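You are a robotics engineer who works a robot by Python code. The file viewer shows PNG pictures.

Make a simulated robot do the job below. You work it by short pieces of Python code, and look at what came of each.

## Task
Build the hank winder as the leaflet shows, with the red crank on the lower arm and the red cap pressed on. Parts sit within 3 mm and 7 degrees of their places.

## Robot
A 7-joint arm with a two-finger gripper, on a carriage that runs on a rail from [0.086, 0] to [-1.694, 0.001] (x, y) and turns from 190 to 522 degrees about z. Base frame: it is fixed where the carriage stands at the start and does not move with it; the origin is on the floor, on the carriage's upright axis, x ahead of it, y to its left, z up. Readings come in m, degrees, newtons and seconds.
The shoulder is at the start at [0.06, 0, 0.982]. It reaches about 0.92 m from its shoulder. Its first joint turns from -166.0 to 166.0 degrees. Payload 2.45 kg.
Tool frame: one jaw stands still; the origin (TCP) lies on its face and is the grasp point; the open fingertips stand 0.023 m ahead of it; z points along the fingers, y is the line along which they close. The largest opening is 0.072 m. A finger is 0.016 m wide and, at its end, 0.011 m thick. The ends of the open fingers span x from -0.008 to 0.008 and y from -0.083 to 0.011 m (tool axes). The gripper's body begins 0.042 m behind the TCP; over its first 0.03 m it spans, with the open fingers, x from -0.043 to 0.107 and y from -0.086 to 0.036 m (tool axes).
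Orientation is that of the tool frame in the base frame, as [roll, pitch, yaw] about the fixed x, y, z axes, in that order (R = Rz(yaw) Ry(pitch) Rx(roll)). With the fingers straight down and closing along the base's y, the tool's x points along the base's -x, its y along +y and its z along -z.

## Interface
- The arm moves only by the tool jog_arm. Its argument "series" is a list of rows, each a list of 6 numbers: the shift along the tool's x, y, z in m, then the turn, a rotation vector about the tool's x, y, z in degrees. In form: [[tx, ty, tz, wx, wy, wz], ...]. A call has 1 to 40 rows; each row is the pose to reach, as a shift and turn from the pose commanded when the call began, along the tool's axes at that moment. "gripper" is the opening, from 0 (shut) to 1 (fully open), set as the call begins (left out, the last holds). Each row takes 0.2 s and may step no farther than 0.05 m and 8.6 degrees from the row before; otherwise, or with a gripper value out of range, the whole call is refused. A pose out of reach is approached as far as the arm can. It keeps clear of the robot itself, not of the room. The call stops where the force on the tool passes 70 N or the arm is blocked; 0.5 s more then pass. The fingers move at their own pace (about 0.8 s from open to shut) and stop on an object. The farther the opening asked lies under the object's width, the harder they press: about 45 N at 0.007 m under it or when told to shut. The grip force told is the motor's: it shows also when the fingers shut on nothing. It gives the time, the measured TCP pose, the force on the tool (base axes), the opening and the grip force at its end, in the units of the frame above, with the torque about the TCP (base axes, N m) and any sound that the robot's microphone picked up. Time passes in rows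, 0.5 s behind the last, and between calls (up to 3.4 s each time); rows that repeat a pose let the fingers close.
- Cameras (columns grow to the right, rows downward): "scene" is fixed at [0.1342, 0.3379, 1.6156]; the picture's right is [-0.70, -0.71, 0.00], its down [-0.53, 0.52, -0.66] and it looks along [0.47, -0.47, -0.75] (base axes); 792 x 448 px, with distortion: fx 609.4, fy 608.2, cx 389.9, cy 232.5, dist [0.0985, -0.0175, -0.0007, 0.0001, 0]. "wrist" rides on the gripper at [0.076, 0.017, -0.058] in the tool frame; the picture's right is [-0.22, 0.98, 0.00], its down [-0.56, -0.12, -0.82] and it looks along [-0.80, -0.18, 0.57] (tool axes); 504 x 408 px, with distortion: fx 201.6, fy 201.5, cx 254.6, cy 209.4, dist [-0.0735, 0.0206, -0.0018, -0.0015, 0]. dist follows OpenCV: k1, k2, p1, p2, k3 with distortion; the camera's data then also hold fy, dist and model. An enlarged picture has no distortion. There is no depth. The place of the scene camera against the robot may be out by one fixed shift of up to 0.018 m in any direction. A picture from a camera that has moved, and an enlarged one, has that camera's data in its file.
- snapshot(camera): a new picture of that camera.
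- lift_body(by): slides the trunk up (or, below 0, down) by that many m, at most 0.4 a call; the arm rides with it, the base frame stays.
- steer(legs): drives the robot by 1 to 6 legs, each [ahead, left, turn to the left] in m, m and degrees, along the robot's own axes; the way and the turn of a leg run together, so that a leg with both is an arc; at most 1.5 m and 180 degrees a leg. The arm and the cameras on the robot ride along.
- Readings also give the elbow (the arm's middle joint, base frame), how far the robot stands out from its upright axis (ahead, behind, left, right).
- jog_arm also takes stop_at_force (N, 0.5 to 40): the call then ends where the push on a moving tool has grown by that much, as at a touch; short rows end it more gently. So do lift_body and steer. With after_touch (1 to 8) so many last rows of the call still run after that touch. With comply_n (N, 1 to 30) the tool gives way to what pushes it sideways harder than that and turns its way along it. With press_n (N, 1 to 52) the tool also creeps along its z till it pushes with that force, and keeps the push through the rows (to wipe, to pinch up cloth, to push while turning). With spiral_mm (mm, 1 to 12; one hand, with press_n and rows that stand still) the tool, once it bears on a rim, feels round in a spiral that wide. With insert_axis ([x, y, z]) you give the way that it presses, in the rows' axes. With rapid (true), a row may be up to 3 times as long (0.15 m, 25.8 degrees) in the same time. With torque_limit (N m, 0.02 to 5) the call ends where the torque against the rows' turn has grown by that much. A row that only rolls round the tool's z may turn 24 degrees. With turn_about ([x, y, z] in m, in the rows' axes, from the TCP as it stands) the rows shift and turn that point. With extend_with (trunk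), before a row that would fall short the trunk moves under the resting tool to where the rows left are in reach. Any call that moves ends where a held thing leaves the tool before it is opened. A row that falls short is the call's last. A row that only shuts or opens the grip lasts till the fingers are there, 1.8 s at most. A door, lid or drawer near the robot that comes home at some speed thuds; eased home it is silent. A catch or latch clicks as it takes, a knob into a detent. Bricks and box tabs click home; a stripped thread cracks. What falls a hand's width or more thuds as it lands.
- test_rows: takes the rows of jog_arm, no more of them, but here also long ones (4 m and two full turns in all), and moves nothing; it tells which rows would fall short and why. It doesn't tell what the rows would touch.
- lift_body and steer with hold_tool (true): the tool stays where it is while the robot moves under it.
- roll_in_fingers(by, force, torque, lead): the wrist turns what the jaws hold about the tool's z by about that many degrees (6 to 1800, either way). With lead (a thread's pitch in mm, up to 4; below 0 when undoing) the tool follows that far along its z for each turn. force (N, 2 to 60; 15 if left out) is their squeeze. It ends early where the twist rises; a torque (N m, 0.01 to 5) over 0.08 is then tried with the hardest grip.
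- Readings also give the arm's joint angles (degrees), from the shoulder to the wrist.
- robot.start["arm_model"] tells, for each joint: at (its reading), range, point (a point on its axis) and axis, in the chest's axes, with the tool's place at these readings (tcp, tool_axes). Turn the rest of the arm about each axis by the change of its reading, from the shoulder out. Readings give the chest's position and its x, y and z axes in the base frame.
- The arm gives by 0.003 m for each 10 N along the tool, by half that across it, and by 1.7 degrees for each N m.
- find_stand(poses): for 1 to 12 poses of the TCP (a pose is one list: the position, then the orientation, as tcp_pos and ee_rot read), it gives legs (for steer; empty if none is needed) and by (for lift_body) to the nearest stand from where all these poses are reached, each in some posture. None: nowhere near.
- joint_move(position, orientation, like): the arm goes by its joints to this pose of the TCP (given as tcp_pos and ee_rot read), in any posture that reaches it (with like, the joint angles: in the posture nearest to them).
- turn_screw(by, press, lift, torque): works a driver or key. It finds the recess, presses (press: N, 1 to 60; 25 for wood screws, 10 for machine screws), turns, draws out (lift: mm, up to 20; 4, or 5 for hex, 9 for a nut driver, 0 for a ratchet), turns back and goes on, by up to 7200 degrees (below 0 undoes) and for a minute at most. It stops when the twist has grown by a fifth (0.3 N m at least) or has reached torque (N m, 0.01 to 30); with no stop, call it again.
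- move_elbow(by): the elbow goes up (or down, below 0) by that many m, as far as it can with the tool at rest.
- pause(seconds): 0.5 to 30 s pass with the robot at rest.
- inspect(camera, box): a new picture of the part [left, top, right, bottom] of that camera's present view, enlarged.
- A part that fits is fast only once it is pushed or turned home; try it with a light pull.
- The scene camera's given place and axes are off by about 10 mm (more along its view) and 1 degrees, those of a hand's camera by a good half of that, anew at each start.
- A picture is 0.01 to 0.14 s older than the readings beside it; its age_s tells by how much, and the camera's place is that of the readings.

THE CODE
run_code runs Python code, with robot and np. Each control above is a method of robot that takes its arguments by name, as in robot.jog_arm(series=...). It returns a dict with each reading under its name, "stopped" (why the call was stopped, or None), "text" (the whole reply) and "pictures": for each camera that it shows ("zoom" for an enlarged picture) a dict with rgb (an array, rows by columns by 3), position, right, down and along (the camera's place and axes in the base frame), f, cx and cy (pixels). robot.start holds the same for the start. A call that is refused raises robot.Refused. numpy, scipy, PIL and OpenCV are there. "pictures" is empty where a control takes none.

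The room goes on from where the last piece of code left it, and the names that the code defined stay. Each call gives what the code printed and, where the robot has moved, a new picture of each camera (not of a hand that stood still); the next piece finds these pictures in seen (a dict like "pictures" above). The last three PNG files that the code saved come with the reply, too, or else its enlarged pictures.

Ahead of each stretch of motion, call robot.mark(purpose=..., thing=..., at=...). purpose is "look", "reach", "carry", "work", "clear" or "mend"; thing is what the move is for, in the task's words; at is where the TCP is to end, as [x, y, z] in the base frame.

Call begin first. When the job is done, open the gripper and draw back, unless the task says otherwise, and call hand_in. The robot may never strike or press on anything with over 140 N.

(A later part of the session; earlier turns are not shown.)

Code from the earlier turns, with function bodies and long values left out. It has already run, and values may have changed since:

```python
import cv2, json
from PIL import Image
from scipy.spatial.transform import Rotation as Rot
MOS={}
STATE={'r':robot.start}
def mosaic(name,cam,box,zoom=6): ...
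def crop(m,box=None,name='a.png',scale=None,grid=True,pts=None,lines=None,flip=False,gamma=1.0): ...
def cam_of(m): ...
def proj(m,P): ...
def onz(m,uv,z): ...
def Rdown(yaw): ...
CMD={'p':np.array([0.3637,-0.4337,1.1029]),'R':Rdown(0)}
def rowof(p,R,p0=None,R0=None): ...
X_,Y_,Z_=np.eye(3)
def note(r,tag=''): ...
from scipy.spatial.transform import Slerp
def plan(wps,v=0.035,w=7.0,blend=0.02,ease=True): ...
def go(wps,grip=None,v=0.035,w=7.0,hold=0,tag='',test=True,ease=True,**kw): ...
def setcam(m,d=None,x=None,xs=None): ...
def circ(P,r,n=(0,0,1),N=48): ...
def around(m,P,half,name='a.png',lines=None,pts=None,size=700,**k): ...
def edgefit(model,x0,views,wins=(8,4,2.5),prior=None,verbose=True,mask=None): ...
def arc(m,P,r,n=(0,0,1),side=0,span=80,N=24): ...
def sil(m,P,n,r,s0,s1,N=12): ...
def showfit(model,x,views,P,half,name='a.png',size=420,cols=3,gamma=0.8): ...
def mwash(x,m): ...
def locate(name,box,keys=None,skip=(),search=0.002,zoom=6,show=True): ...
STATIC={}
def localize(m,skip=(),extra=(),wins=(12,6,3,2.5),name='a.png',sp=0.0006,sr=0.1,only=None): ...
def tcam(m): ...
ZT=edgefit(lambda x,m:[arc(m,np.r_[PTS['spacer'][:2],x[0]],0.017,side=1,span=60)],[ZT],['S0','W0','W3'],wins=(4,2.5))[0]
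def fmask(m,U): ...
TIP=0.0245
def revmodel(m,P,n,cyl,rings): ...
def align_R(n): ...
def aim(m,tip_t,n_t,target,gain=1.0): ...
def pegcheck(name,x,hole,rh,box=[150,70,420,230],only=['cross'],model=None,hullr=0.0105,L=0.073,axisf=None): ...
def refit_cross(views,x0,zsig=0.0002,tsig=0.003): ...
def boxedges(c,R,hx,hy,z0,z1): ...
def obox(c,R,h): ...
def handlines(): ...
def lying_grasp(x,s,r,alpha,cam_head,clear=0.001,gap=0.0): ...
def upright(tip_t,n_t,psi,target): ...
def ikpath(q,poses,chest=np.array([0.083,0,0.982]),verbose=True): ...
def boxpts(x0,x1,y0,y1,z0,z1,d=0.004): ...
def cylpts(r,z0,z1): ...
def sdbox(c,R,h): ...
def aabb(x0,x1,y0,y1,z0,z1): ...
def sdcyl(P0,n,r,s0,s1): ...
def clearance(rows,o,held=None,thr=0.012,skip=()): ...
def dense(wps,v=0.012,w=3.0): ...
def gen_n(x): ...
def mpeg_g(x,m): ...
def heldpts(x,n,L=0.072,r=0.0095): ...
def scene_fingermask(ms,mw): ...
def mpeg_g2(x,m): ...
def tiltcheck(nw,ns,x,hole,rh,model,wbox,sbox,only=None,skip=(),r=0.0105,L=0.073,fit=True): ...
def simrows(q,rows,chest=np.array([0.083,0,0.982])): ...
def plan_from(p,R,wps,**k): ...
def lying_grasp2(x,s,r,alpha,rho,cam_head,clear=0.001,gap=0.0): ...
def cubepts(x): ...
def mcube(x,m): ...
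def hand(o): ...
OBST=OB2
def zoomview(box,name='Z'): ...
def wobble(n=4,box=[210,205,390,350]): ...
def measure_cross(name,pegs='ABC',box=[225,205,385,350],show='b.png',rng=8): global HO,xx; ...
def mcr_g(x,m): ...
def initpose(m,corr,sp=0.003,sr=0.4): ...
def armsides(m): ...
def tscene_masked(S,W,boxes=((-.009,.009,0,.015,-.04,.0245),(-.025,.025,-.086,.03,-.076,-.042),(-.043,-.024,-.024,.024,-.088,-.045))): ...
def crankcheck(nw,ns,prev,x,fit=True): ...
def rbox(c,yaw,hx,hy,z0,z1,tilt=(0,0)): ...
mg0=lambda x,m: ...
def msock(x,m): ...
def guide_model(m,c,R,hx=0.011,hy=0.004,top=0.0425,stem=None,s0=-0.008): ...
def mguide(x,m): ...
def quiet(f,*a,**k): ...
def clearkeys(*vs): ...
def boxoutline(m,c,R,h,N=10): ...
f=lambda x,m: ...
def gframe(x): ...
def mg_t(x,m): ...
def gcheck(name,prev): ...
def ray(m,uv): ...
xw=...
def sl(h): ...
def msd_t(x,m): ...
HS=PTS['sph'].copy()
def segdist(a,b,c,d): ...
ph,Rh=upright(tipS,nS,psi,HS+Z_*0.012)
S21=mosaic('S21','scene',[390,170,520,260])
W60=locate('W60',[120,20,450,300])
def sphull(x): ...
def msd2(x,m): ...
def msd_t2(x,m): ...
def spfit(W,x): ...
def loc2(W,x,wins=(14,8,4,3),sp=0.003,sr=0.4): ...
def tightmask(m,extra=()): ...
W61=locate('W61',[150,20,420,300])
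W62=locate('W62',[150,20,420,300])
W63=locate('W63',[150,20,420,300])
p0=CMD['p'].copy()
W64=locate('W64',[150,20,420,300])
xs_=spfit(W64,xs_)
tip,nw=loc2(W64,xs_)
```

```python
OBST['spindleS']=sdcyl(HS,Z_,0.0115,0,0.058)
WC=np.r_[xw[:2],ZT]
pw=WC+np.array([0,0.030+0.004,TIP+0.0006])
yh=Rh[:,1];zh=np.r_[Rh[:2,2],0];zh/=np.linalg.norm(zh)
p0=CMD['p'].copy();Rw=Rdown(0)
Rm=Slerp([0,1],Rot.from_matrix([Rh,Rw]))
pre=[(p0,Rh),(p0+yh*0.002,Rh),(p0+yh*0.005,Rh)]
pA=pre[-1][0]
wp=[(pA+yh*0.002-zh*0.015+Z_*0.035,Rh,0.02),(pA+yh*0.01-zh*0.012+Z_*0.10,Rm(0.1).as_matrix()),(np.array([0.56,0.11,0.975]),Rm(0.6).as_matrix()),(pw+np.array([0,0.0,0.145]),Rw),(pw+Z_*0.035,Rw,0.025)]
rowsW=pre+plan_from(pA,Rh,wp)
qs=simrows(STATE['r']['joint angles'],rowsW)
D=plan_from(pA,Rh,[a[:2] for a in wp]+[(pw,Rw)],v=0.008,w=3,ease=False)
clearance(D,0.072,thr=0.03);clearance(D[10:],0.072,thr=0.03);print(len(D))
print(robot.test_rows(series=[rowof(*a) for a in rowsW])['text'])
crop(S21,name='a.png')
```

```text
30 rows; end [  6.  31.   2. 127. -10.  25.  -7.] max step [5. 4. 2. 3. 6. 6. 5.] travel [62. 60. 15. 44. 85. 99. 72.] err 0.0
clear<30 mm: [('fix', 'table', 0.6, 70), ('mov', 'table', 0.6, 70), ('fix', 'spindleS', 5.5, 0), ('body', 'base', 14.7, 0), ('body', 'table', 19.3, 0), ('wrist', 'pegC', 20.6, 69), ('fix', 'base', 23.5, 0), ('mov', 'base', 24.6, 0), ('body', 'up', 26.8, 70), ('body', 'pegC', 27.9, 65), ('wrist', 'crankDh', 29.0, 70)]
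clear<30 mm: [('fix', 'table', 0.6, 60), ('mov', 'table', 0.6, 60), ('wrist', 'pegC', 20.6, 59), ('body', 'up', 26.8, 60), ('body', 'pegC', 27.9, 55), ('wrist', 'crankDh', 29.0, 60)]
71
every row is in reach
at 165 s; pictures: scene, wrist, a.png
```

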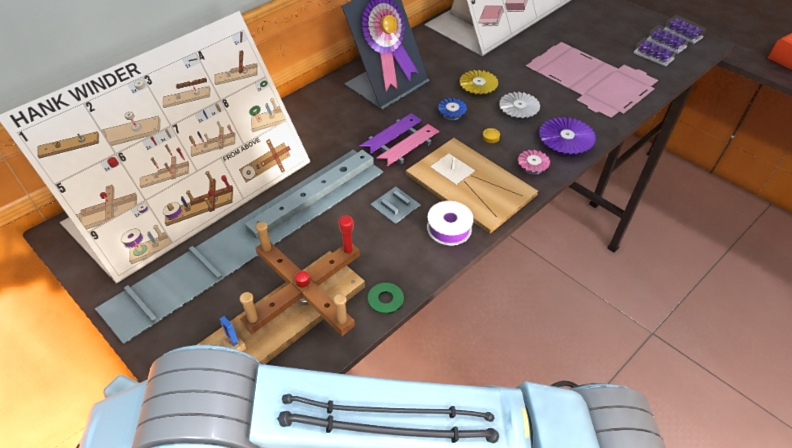

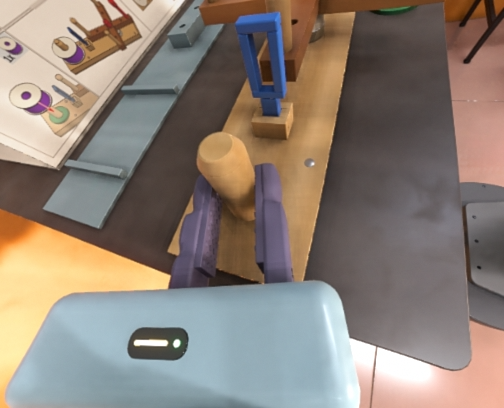

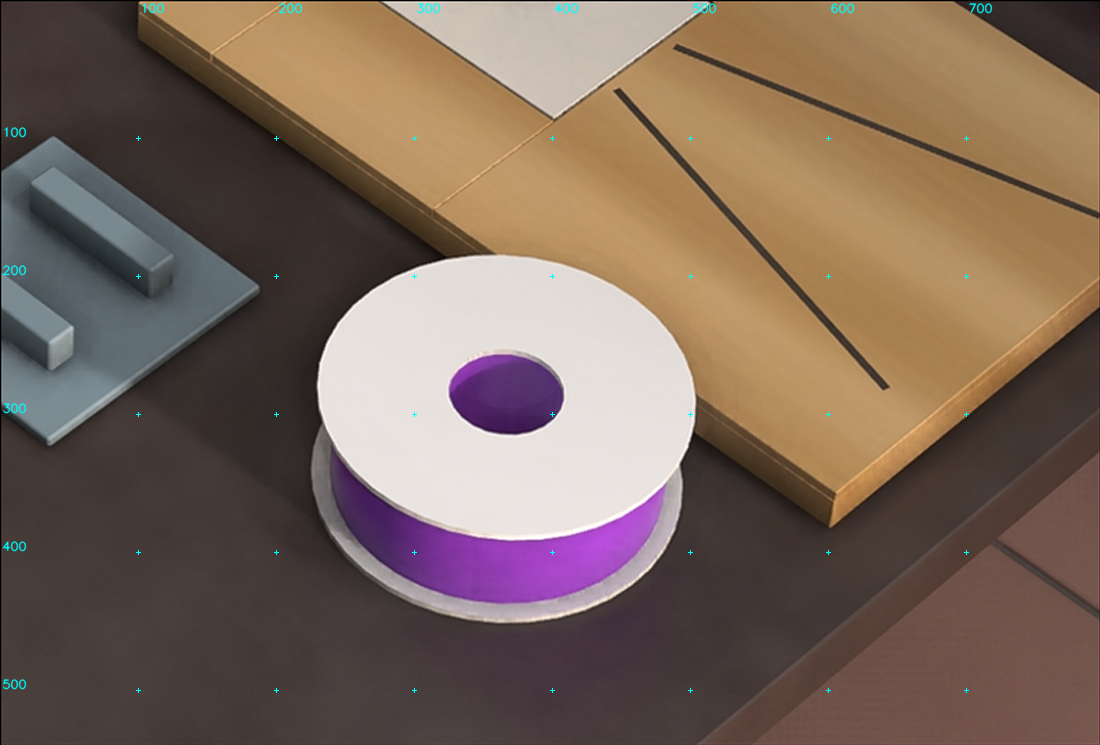

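```python
Pt=onz(S21,[366,285],0.8085);print(Pt)
def mspool(x,m):
    T=x[:3];B=np.r_[x[:2],ZT]
    return [arc(m,T,x[3],Z_,-1,95,30),arc(m,T,x[4],Z_,1,85,16),arc(m,B,x[3],Z_,1,85,30)]+sil(m,B,Z_,x[5],0.009,0.016,4)
xp=edgefit(mspool,np.r_[Pt,0.040,0.0122,0.036],[S21],wins=(14,8,4,2.5))
showfit(mspool,xp,[S21],xp[:3]-Z_*0.012,0.055,size=700)
print('height',xp[2]-ZT)
vis=[]
for k,m in MOS.items():
    c,R_=cam_of(m);z=(xp[:3]-c)@R_[:,2]
    if z>0:
        u=proj(m,xp[:3]);H,W=m['rgb'].shape[:2]
        if 0<u[0]<W and 0<u[1]<H: vis.append(k);print(k,np.round(u),round(z,3),np.round(c,3))
```

```text
[ 0.571  -0.2557  0.8085]
x mm [ 571.7  -256.91  807.62   40.95   12.43   39.92] +- [0.16 0.21 0.45 0.15 0.18 0.31] [('S21', 84, 0.13)]
height 0.029065787339375593
S0 [2195.  641.] 1.096 [0.124 0.333 1.623]
W0 [683. 580.] 0.406 [ 0.283 -0.418  1.161]
W1 [750. 455.] 0.34 [ 0.366 -0.419  1.161]
W2 [226. 917.] 0.277 [ 0.426 -0.16   1.044]
W3 [ 355. 1318.] 0.304 [0.466 0.001 0.973]
W24 [  17. 1137.] 0.183 [ 0.556 -0.06   0.938]
W27 [ 523. 1327.] 0.385 [0.5   0.112 0.965]
W30 [ 400. 1497.] 0.289 [ 0.803 -0.025  0.941]
W36 [ 969. 1022.] 0.262 [ 0.831 -0.247  0.859]
W37 [856. 827.] 0.257 [ 0.834 -0.244  0.83 ]
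S21 [367. 284.] 1.096 [0.124 0.333 1.623]
at 165 s; pictures: a.png
```

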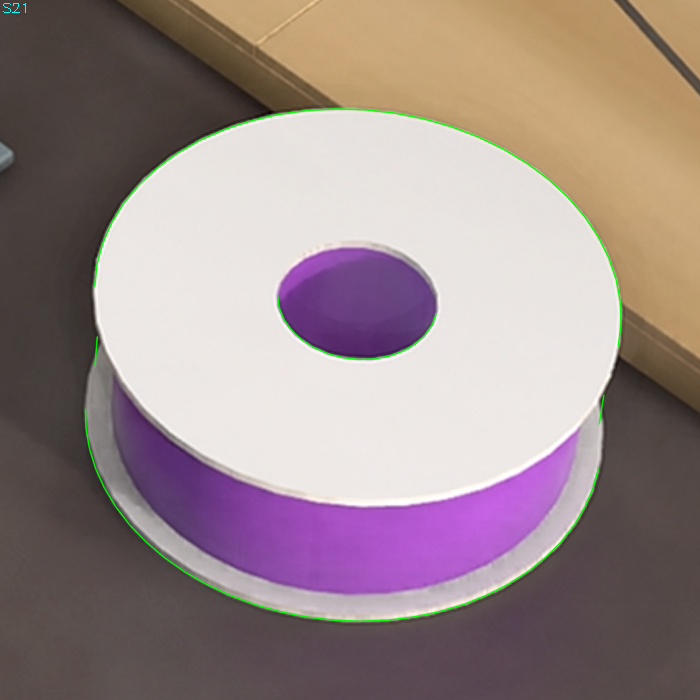

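```python
rowsW=pre+plan_from(pA,Rh,wp)
k=10
robot.mark(purpose='clear',thing='spindle',at=list(map(float,rowsW[k-1][0])))
r=robot.jog_arm(series=[rowof(*a) for a in rowsW[:k]],gripper=1.0);print(r['stopped']);CMD['p'],CMD['R']=rowsW[k-1][0].copy(),rowsW[k-1][1].copy();note(r,'released')
if r['stopped'] is None:
    W65=locate('W65',[120,60,420,300]);crop(W65,name='a.png',gamma=0.8)
    robot.mark(purpose='reach',thing='green washer',at=list(map(float,pw)))
    r=robot.jog_arm(series=[rowof(*a) for a in rowsW[k:]]);print(r['stopped']);CMD['p'],CMD['R']=rowsW[-1][0].copy(),rowsW[-1][1].copy();note(r,'over washer')
```

```text
None
released t 168.3 tcp [0.5842, 0.2222, 0.9366] rot [-148.9, -61.7, -119.9] meas-cmd mm [ 0.8  1.2 -0.6] deg [-0.22 -0.07  0.03] 
  F [-0.1, 0.1, 0.2] T [-0.03, 0.02, -0.02] open 0.0718 grip 0.1 q [-43.9, 48.3, -2.8, 89.0, -83.1, 114.2, -55.9] chest [0.0824, 0.001, 0.9809] stopped None
  extra {"joints allow a turn about the tool's z of": [230.0, -110.0]}
W65 16 tiles (1537, 1915, 3)
None
over washer t 172.7 tcp [0.5406, -0.0337, 0.8386] rot [180.0, 0.0, -179.9] meas-cmd mm [ 0.7 -2.9 -0.1] deg [0.  0.  0.1] 
  F [0.3, -0.5, 0.5] T [0.01, -0.01, 0.03] open 0.0718 grip 0.1 q [6.5, 31.5, 2.2, 127.3, -9.4, 24.6, -8.1] chest [0.0823, 0.0007, 0.981] stopped None
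  extra {"joints allow a turn about the tool's z of": [320.0, -210.0]}
at 173 s; pictures: scene, wrist, a.png
```

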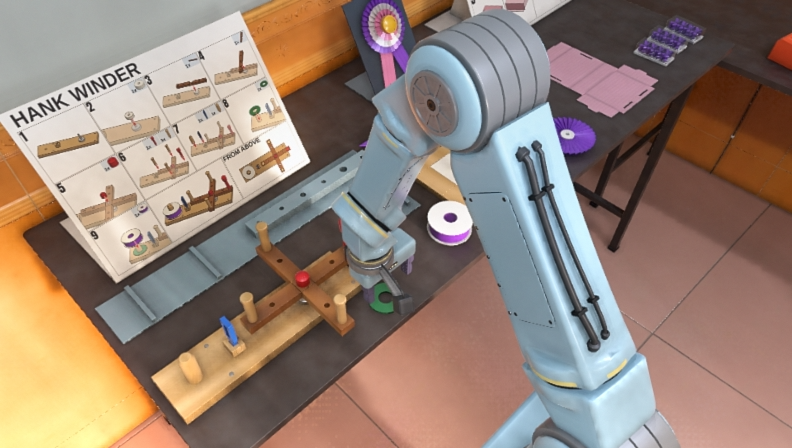

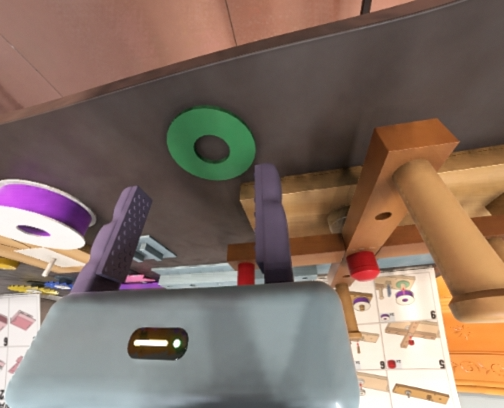

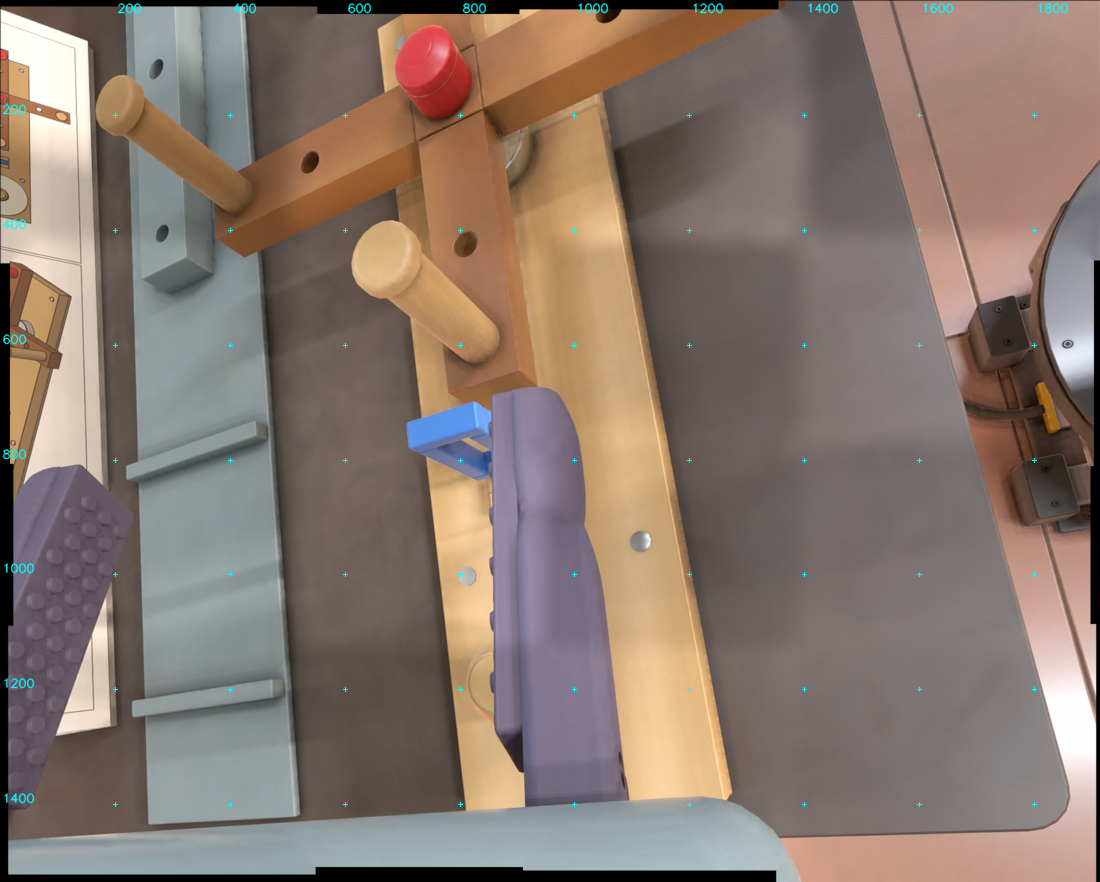

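```python
S22=mosaic('S22','scene',[140,300,272,420]);setcam(S22)
def mspS(x,m):
    n=np.array([x[3],x[4],1.]);n/=np.linalg.norm(n)
    return revmodel(m,x[:3],n,[(0.018,0.060,0.0115,14)],[(0.0143,0.0115,-1),(0.072,0.0079,1)])
xS=edgefit(mspS,np.r_[HS-Z_*0.0143,0,0],[S22],wins=(8,4,2.5))
print('spindle shoulder - hole',(xS[:3]+Z_*0.0143-HS)*1e3)
showfit(mspS,xS,[S22],HS+Z_*0.025,0.04,size=500,name='c.png')
W66=locate('W66',[0,60,400,260])
localize(W66,only=['base','screwA','screwB','edge'],wins=(20,10,5,3),sp=0.0015,sr=0.15,name=None)
xw2=edgefit(mwash,xw,[W66],wins=(14,8,4,2.5),prior=lambda x:np.r_[x[3]/0.002,x[4]/0.002,(x[5]-0.030)/0.00005,(x[7]-0.004)/0.0003])
showfit(mwash,xw2,[W66],xw2[:3],0.04,size=600,name='b.png')
print('washer top centre in tool',(xw2[:3]-W66['tp'])@W66['tR']*1e3)
crop(W66,name='a.png',gamma=0.8,lines=[proj(W66,l) for l in mspool(xp,W66)])
```

```text
S22 2 tiles (714, 798, 3)
x mm [635.52 237.5  767.08  19.25  -4.45] +- [ 2.91  0.61  5.17 10.39  4.95] [('S22', 52, 0.25)]
spindle shoulder - hole [  9.4125  -1.3638 -14.6603]
W66 24 tiles (1287, 2557, 3)
x mm [-1.23 -0.25 -0.59 -0.6   0.11  1.41] +- [0.17 0.32 0.31 3.54 3.81 1.56] [('W66', 24, 0.17)]
W66 tool [ 0.5385 -0.0332  0.8376] vis-cmd mm [-1.45 -2.41 -1.01] deg [-0.    0.04  0.22]
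x mm [540.38 -65.13 782.02   0.22   0.07  30.    12.48   4.01] +- [0.27 0.16 0.34 2.45 2.37 0.07 0.08 0.19] [('W66', 90, 0.25)]
washer top centre in tool [ -1.8188 -31.8867  55.6178]
at 173 s; pictures: c.png, b.png, a.png
```

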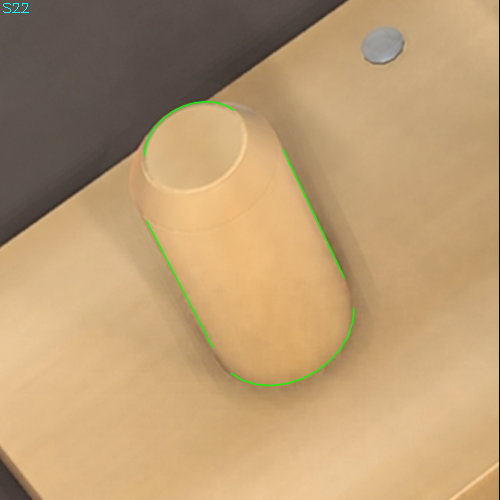

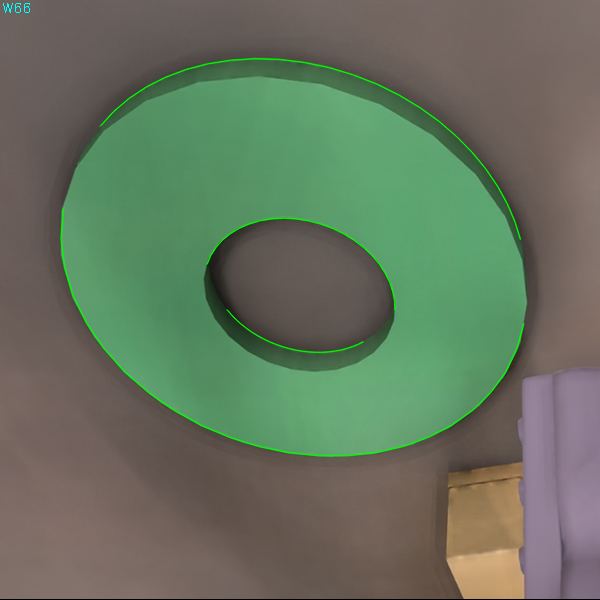

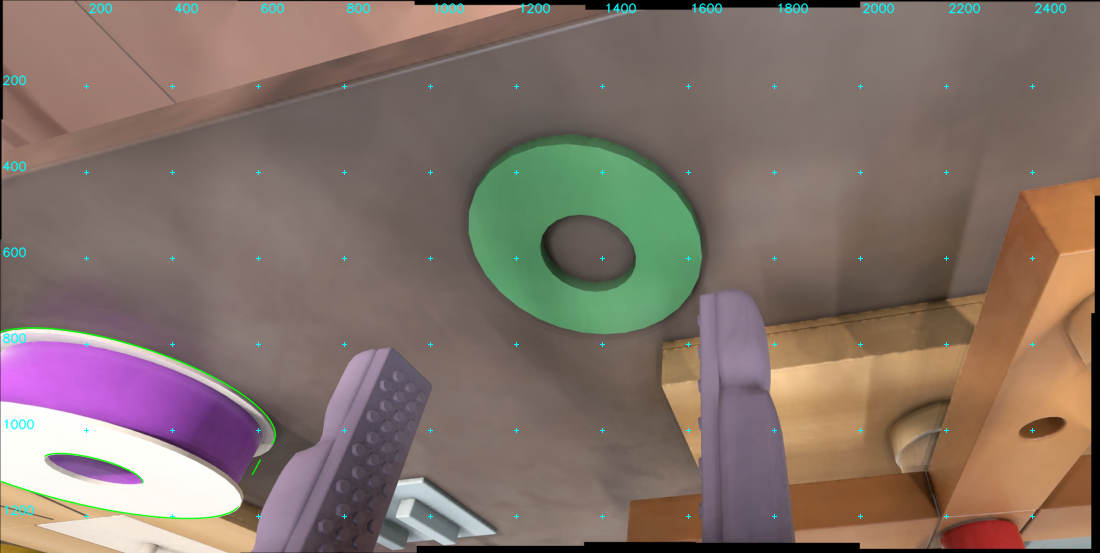

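```python
xS=edgefit(mspS,np.r_[HS-Z_*0.0143,0,0],[S22],wins=(8,4,2.5),prior=lambda x:(x[2]-(0.7962-0.0143))/0.00005);print('spindle shoulder - hole',(xS[:3]+Z_*0.0143-HS)*1e3)
r=go([(CMD['p']+np.array([0.0012,0.0008,-0.028]),Rw,0.012),(CMD['p']+np.array([0.0012,0.0008,-0.0338]),Rw,0.003)],stop_at_force=3,tag='at washer')
W67=locate('W67',[100,90,330,250])
def mwash_t(x,m):
    n=np.array([x[3],x[4],-1.]);n/=np.linalg.norm(n);P=x[:3]
    return [arc(m,P,0.030,n,-1,100,30),arc(m,P,0.01245,n,1,80),arc(m,P-0.004*n,0.030,n,1,60),arc(m,P-0.004*n,0.01245,n,-1,50)]
def wfit(W,x,wins=(16,8,4,2.5),st=0.002):
    T=tcam(W);o=W['opening'];T['M']=tightmask(W,[(-.009,.009,-o-.017,-o+.0006,-.04,.0245)])
    x=edgefit(mwash_t,x,[T],wins=wins,mask=fmask,prior=lambda x:np.r_[x[3]/st,x[4]/st]);showfit(mwash_t,x,[T],x[:3],0.045,size=700,name='a.png');return x
xwt=np.r_[(xw2[:3]-W67['tp']-np.array([-0.0012,0,-0.0006]))@W67['tR'],0,0]
xwt=wfit(W67,xwt)
```

```text
x mm [627.15 239.16 781.9   -2.39   1.43] +- [0.3  0.24 0.07 5.83 5.71] [('S22', 52, 0.49)]
spindle shoulder - hole [1.0379 0.2878 0.1605]
at washer t 174.6 tcp [0.5421, -0.0293, 0.8042] rot [180.0, 0.0, -179.9] meas-cmd mm [ 1.   0.7 -0.7] deg [0.  0.  0.1] 
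  F [0.7, -0.2, 0.4] T [-0.01, -0.05, -0.01] open 0.0718 grip 0.0 q [5.7, 36.4, 1.6, 127.1, -8.2, 19.2, -6.1] chest [0.0825, 0.0007, 0.9809] stopped None
  extra {"joints allow a turn about the tool's z of": [320.0, -220.0]}
W67 9 tiles (1012, 1446, 3)
x mm [ -3.62 -37.05  26.02  -1.07  -0.82] +- [0.23 0.23 0.28 2.79 2.73] [('W67', 45, 2.12)]
at 175 s; pictures: scene, wrist, a.png
```

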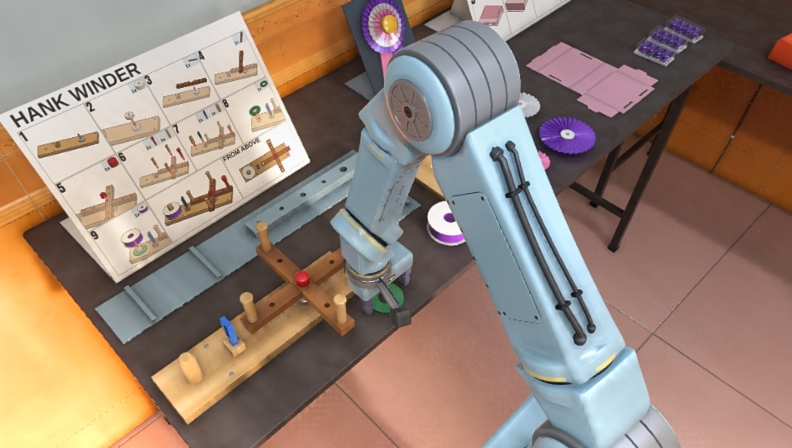

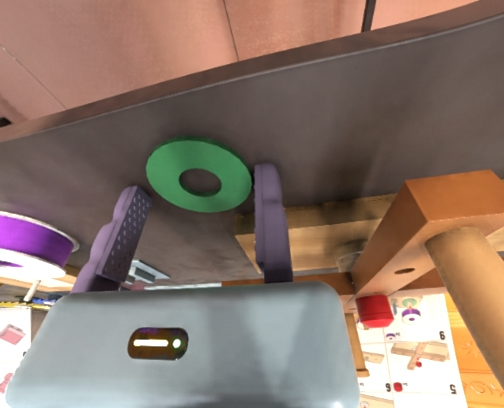

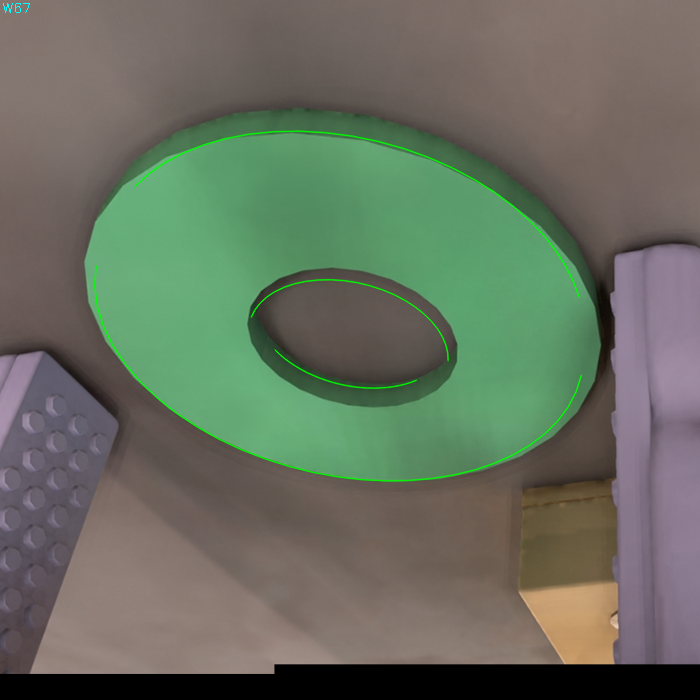

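```python
best=None
for y0 in (-0.036,-0.0345,-0.033):
  for x0 in (-0.001,0.001):
    print(x0,y0,end=' ');x=wfit(W67,np.array([x0,y0,0.0212,0,0]),wins=(10,5,2.5))
xwt=wfit(W67,np.array([0.0,-0.0345,0.0212,0,0]),wins=(10,5,2.5))
```

```text
-0.001 -0.036 x mm [  0.79 -33.87  18.64   0.09  -0.12] +- [0.14 0.1  0.16 2.48 2.45] [('W67', 50, 0.27)]
0.001 -0.036 x mm [  1.26 -35.88  20.73  -0.08   0.48] +- [0.33 0.18 0.35 2.93 2.8 ] [('W67', 20, 2.97)]
-0.001 -0.0345 x mm [  0.79 -33.87  18.64   0.09  -0.12] +- [0.14 0.1  0.16 2.48 2.45] [('W67', 50, 0.27)]
0.001 -0.0345 x mm [  0.78 -33.89  22.68   0.53   0.36] +- [0.1  0.07 0.11 1.92 1.88] [('W67', 95, 0.27)]
-0.001 -0.033 x mm [ -1.92 -33.56  21.76   0.36  -0.14] +- [0.25 0.2  0.3  2.79 2.91] [('W67', 20, 2.34)]
0.001 -0.033 x mm [  0.78 -33.89  22.68   0.53   0.36] +- [0.1  0.07 0.11 1.92 1.88] [('W67', 95, 0.27)]
x mm [ -1.34 -35.38  22.12  -0.88   0.02] +- [0.22 0.19 0.34 2.88 2.84] [('W67', 30, 1.64)]
at 175 s; pictures: a.png
```

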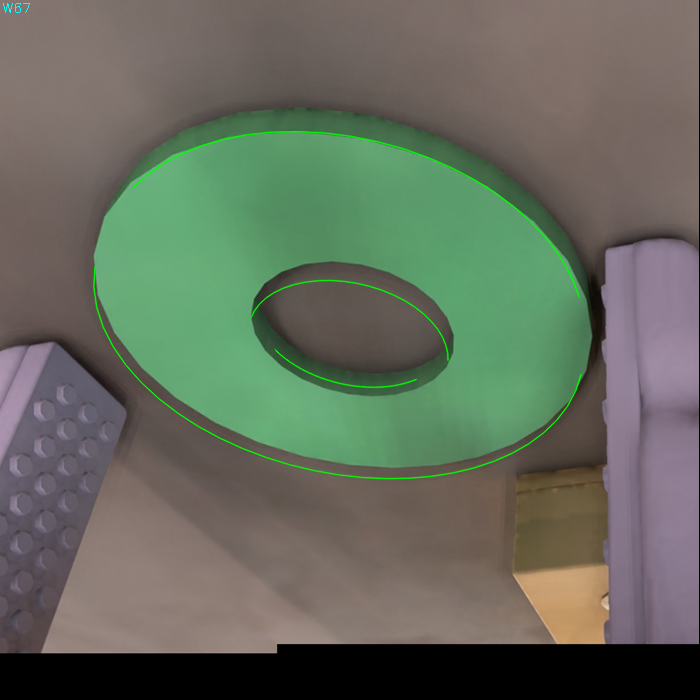

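```python
xwt=wfit(W67,np.array([0.00078,-0.03389,0.02268,0,0]),wins=(3,2.5))
Image.open('a.png').save('b.png')
r=go([(CMD['p']+np.array([-0.0003,-0.0018,-0.0018]),Rw,0.0015)],stop_at_force=3,tag='at washer')
W68=locate('W68',[100,90,330,250])
dp=(W68['tp']-W67['tp'])@W67['tR'];print(dp*1e3)
def wfit2(W,x0):
    T=tcam(W);o=W['opening'];T['M']=tightmask(W,[(-.009,.009,-o-.017,-o+.0006,-.04,.0245)])
    g=cv2.GaussianBlur(W['rgb'].astype(np.float32),(0,0),1.5);G=np.sqrt((cv2.Sobel(g,cv2.CV_32F,1,0)**2+cv2.Sobel(g,cv2.CV_32F,0,1)**2).sum(-1));G=np.minimum(G,40)*T['M'];G=cv2.GaussianBlur(G,(0,0),2)
    def sc(x):
        U=np.vstack([proj(T,l) for l in mwash_t(x,T)]).round().astype(int);return G[np.clip(U[:,1],0,G.shape[0]-1),np.clip(U[:,0],0,G.shape[1]-1)].mean()
    rg=np.arange(-2,2.01,0.4)*1e-3
    b=max(((sc(x0+np.r_[a,b_,c,0,0]),a,b_,c) for a in rg for b_ in rg for c in rg));return x0+np.r_[b[1:],0,0]
xwt=wfit(W68,wfit2(W68,xwt-np.r_[dp,0,0]),wins=(4,2.5))
```

```text
x mm [  0.78 -33.89  22.68   0.53   0.35] +- [0.1  0.07 0.11 1.92 1.88] [('W67', 95, 0.27)]
STOP/TEXT: t: 176.2
tcp_pos: [0.542, -0.0328, 0.8027]
ee_rot: [180.0, 0.0, -179.9]
force: [-1.9, -0.2, -0.1]
ft_torque: [0.02, 0.0, 0.02]
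opening: 0.0718
grip_force: 0.0
joint angles: [5.9, 36.4, 1.6, 127.2, -8.2, 19.0, -6.2]
elbow: [0.4156, -0.0255, 1.2864]
joints allow a turn about the tool's z of: [320.0, -220.0]
trunk travel left (down, up): [-0.464, 0.126]
robot x, y, heading: [0.0844, -0.0007, -0.0]
stands out: [0.506, 1.988, 0.221, 0.218]
chest position: [0.0824, 0.0007, 0.9809]
chest axes: [[1.0, 0.0, 0.0], [0.0, 1.0, 0.0], [0.0, 0.0, 1.0]]
stopped in row 4: the force on the tool changed by as much as was asked; the commanded pose now lies on the row's line, as far along as the tool got
at washer t 176.2 tcp [0.542, -0.0328, 0.8027] rot [180.0, 0.0, -179.9] meas-cmd mm [0. 0. 0.] deg [0.  0.  0.1] 
  F [-1.9, -0.2, -0.1] T [0.02, 0.0, 0.02] open 0.0718 grip 0.0 q [5.9, 36.4, 1.6, 127.2, -8.2, 19.0, -6.2] chest [0.0824, 0.0007, 0.9809] stopped stopped in row 4: the force on the tool changed by as much as was asked; the commanded pose now lies on the row's line, as far along as the tool got
  extra {"joints allow a turn about the tool's z of": [320.0, -220.0], 'stopped in row 4': "the force on the tool changed by as much as was asked; the commanded pose now lies on the row's line, as far along as the tool got"}
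W68 9 tiles (1012, 1446, 3)
[-0.5584 -2.167   1.4817]
x mm [  0.83 -32.84  21.22   0.24   0.12] +- [0.1  0.07 0.11 1.96 1.86] [('W68', 97, 0.29)]
at 176 s; pictures: scene, wrist, b.png, a.png
```

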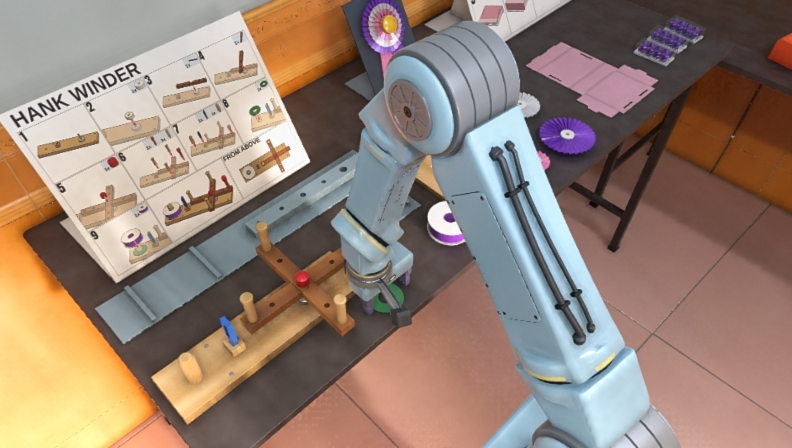

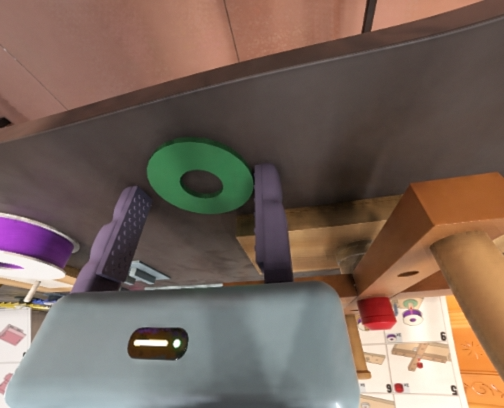

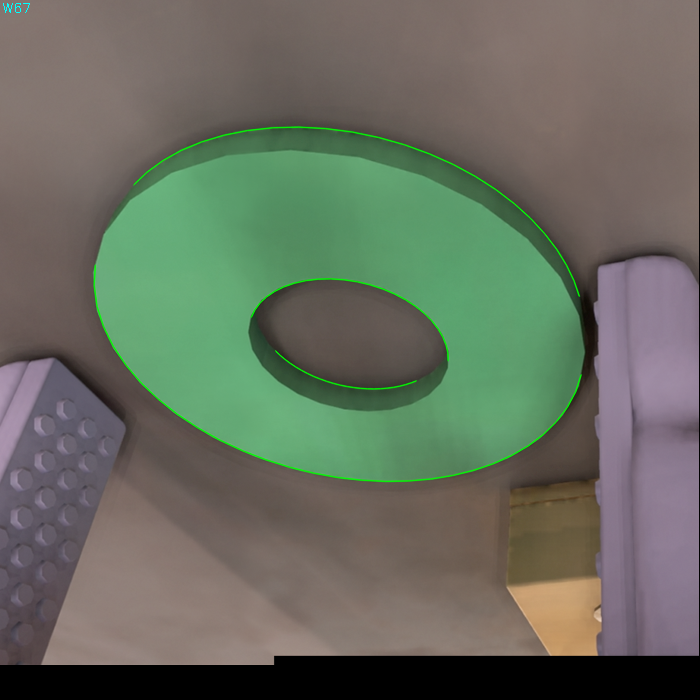

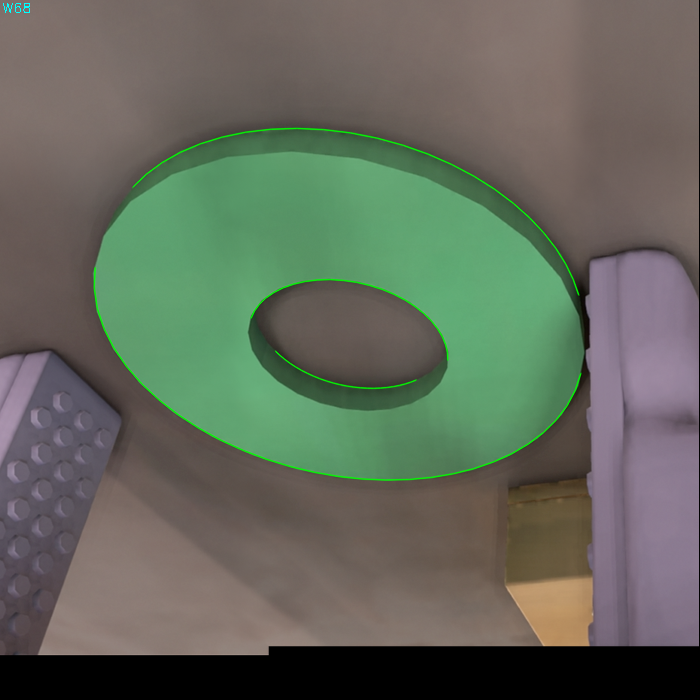

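```python
r=robot.jog_arm(series=[[0,0,0,0,0,0]],gripper=0.0);note(r,'grip washer')
W69=locate('W69',[100,90,330,250])
xwt=wfit(W69,wfit2(W69,np.r_[xwt[0],-0.030,xwt[2],0,0]),wins=(4,2.5),st=0.02)
```

```text
grip washer t 176.9 tcp [0.542, -0.0328, 0.8027] rot [180.0, 0.0, -179.9] meas-cmd mm [0. 0. 0.] deg [0.  0.  0.1] 
  F [0.8, 0.2, 0.2] T [-0.02, 0.01, 0.01] open 0.0554 grip 43.5 q [5.9, 36.4, 1.6, 127.2, -8.2, 19.0, -6.2] chest [0.0824, 0.0007, 0.981] stopped None
  extra {'mean force': [0.09, -0.01, -0.16], "joints allow a turn about the tool's z of": [320.0, -220.0]}
W69 9 tiles (1012, 1446, 3)
x mm [  1.45 -29.29  20.24  -7.3   26.86] +- [0.12 0.09 0.14 2.58 2.71] [('W69', 88, 0.25)]
at 177 s; pictures: scene, wrist, a.png
```

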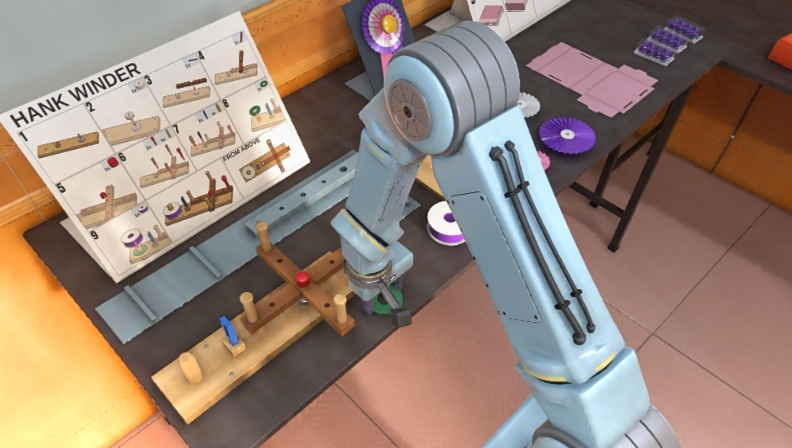

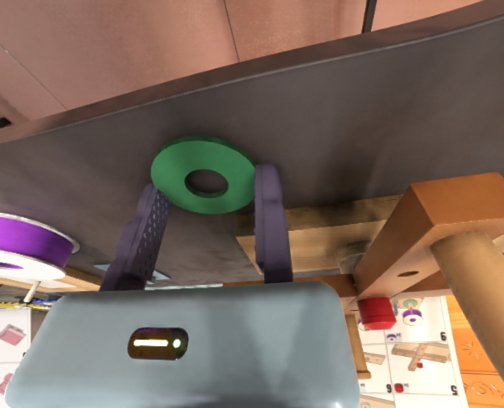

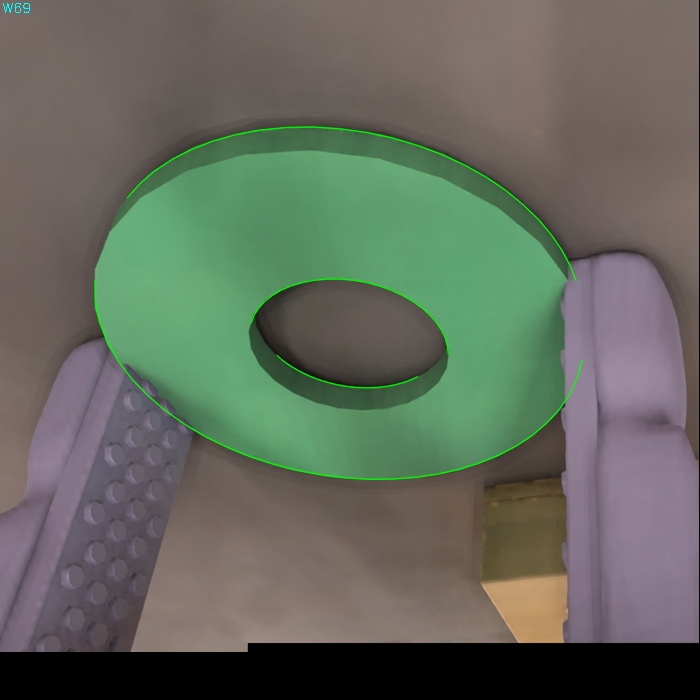

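```python
Rp=Rdown(-60)
def wn(x): n=np.array([x[3],x[4],-1.]);return n/np.linalg.norm(n)
wb=xwt[:3]-0.004*wn(xwt)   # centre of the washer's underside in the tool
heldW=np.vstack([circ(wb,0.030,wn(xwt),24),circ(xwt[:3],0.030,wn(xwt),24)])
STOP=HS+Z_*0.058
phw=STOP+Z_*0.010-Rp@wb
p0=CMD['p'].copy()
wp=[(p0+Z_*0.015,Rw,0.008),(p0+np.array([-0.003,-0.002,0.135]),Rw,0.03),(np.array([0.56,0.08,0.955]),Rdown(-22)),(phw+np.array([-0.004,-0.008,0.052]),Rdown(-57)),(phw,Rp,0.018)]
rows=plan(wp);qs=simrows(STATE['r']['joint angles'],rows)
clearance(dense(wp)[3:],0.06,held=heldW,thr=0.03)
pfin=np.r_[HS[:2],0.7962]+Z_*0.0015-Rp@wb
clearance([(pfin,Rp),(pfin+Rp[:,1]*0.004,Rp)],0.072,thr=0.03)
print(phw,pfin)
robot.mark(purpose='carry',thing='green washer',at=list(map(float,pfin)))
r=go(wp,tag='over spindle')
```

```text
20 rows; end [-31.  42.  -7.  90.  -9.  57.  66.] max step [ 5.  4.  1.  6.  1.  5. 10.] travel [40. 41. 12. 39. 10. 50. 88.] err 0.0
clear<30 mm: [('fix', 'spindleS', 20.4, 38), ('held', 'spindleS', 20.6, 38), ('mov', 'spindleS', 21.5, 38), ('fix', 'pegC', 28.9, 12), ('held', 'pegB', 29.8, 27), ('held', 'pegC', 29.9, 13)]
clear<30 mm: [('fix', 'base', 1.1, 0), ('mov', 'base', 1.1, 0), ('body', 'spindleS', 9.9, 0), ('fix', 'spindleS', 17.9, 0), ('fix', 'table', 18.9, 0), ('mov', 'table', 18.9, 0), ('body', 'guideS', 23.7, 1), ('mov', 'spindleS', 27.1, 1)]
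[0.6523 0.2523 0.8883] [0.6523 0.2523 0.8219]
over spindle t 181.3 tcp [0.652, 0.2548, 0.8874] rot [-180.0, 0.0, 120.1] meas-cmd mm [-0.3  2.5 -0.9] deg [-0.   0.   0.1] 
  F [0.2, -0.5, 1.0] T [0.02, 0.02, 0.01] open 0.0554 grip 42.4 q [-31.5, 42.4, -7.8, 89.4, -8.1, 56.9, 65.6] chest [0.0825, 0.0008, 0.981] stopped None
  extra {"joints allow a turn about the tool's z of": [210.0, -270.0]}
at 181 s; pictures: scene, wrist
```

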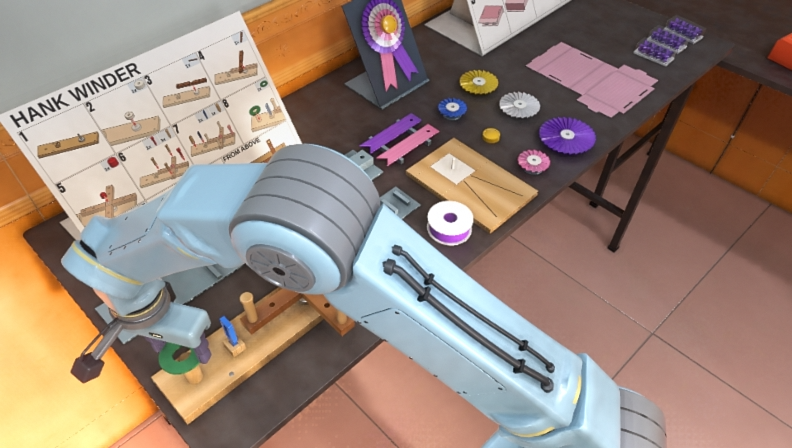

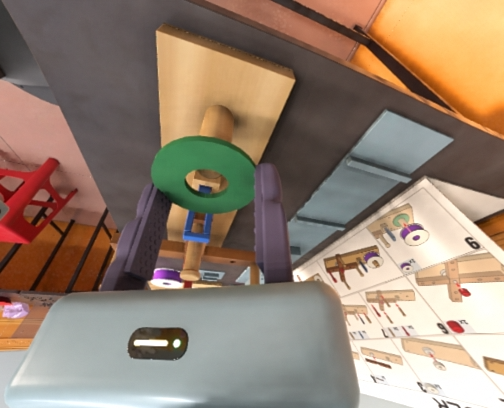

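```python
W70=locate('W70',[130,10,330,250])
xwt=wfit(W70,wfit2(W70,xwt),wins=(4,2.5),st=0.02);Image.open('a.png').save('c.png')
def whull(x): return np.vstack([circ(x[:3],0.031,wn(x),24),circ(x[:3]-0.004*wn(x),0.031,wn(x),24)])
STATIC['spindleS']=lambda m: sil(m,HS,Z_,0.0115,0.003,0.048,16)+[arc(m,HS+Z_*0.0002,0.0115,Z_,1,70,16)]
STATIC['baseN']=lambda m:[np.linspace([0.6654,0.2838,0.7962],[0.5865,0.2838,0.7962],20),np.linspace([0.5811,0.278,0.7962],[0.5811,0.15,0.7962],24),np.linspace([0.6708,0.278,0.7962],[0.6708,0.15,0.7962],24)]
localize(W70,extra=[whull(xwt)],only=['baseN','spindleS','screwC','screwD'],wins=(24,12,6,3),sp=0.002,sr=0.15,name='a.png')
wb=xwt[:3]-0.004*wn(xwt);e=W70['tp']+W70['tR']@wb-STOP;print('washer underside - spindle top',e*1e3,W70['tR']@wn(xwt))
S23=mosaic('S23','scene',[130,310,262,410]);setcam(S23)
xx_w=np.r_[W70['tp']+W70['tR']@xwt[:3],(W70['tR']@wn(xwt))[:2],0.030,0.01245,0.004]
around(S23,STOP,0.05,'b.png',size=600,lines=mwash(xx_w,S23)+mspS(np.r_[HS-Z_*0.0143,0,0],S23))
```

```text
W70 12 tiles (1521, 1299, 3)
x mm [  1.4  -29.23  20.24  -7.95  26.38] +- [0.12 0.09 0.14 2.65 2.85] [('W70', 87, 0.29)]
x mm [-0.69 -0.19  0.42 -0.99 -4.95  1.22] +- [0.21 0.27 0.15 3.2  2.07 1.15] [('W70', 80, 0.33)]
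W70 tool [0.6514 0.254  0.8881] vis-cmd mm [-0.92  1.76 -0.2 ] deg [-0.01 -0.22  0.22]
washer underside - spindle top [-0.6972  1.654   9.7035] [0.023  0.0065 0.9997]
S23 2 tiles (596, 798, 3)
at 181 s; pictures: c.png, a.png, b.png
```

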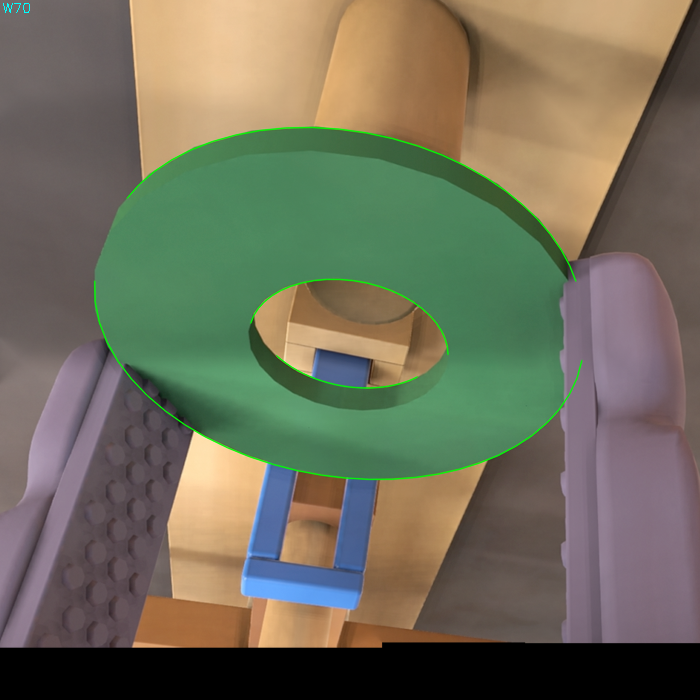

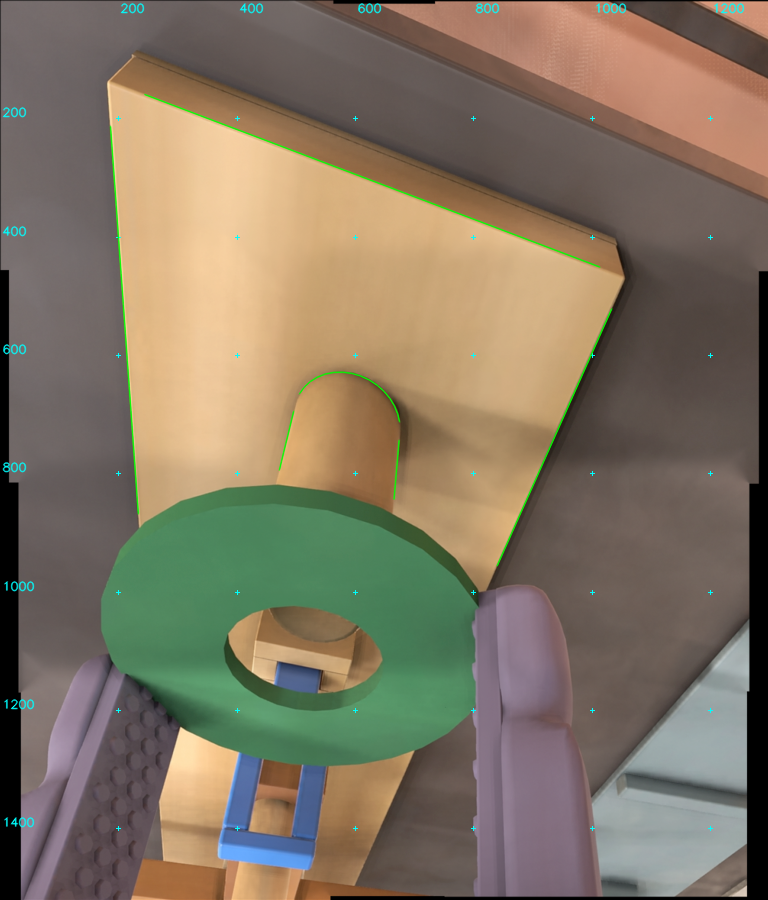

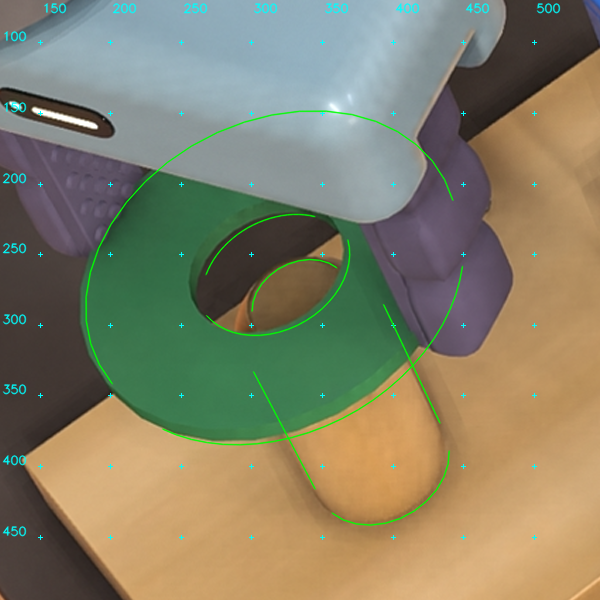

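```python
p0=CMD['p'].copy()
r=go([(p0+np.array([0.0004,-0.0009,-0.007]),Rp,0.006),(p0+np.array([0.0004,-0.0009,-0.0145]),Rp,0.005)],stop_at_force=3,tag='on taper')
def wcheck(name,prev):
    global xwt
    W=locate(name,[130,10,330,250]);W['d']=prev['d'].copy()
    xwt=wfit(W,xwt,wins=(5,2.5),st=0.02)
    localize(W,extra=[whull(xwt)],only=['baseN','spindleS','screwC','screwD'],wins=(16,8,4,3),sp=0.002,sr=0.15,name=None)
    wb=xwt[:3]-0.004*wn(xwt);e=W['tp']+W['tR']@wb-HS;print('washer underside - hole',e*1e3,W['tR']@wn(xwt))
    around(W,W['tp']+W['tR']@wb,0.04,'a.png',size=600,lines=[circ(STOP,0.0079)]+STATIC['spindleS'](W),gamma=0.8)
    return W,e
W71,e=wcheck('W71',W70)
```

```text
on taper t 182.5 tcp [0.6526, 0.2523, 0.8742] rot [-180.0, 0.0, 120.2] meas-cmd mm [-0.1  0.9  0.4] deg [-0.   0.   0.2] 
  F [0.5, 0.3, 0.5] T [0.02, -0.01, -0.01] open 0.0554 grip 43.0 q [-31.3, 43.6, -7.7, 89.8, -7.4, 55.1, 65.9] chest [0.0824, 0.0007, 0.981] stopped None
  extra {"joints allow a turn about the tool's z of": [210.0, -270.0]}
W71 12 tiles (1521, 1299, 3)
x mm [  1.37 -29.24  20.26  -7.63  27.83] +- [0.12 0.09 0.14 2.67 2.9 ] [('W71', 88, 0.31)]
x mm [-0.59  0.59  0.62 -0.94 -4.51  0.32] +- [0.24 0.23 0.14 3.14 2.58 1.19] [('W71', 72, 0.37)]
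W71 tool [0.6525 0.253  0.8751] vis-cmd mm [-0.19  1.66  1.36] deg [-0.02 -0.21  0.28]
washer underside - hole [ 0.4473  0.5817 54.7476] [0.0241 0.0077 0.9997]
at 182 s; pictures: scene, wrist, a.png
```

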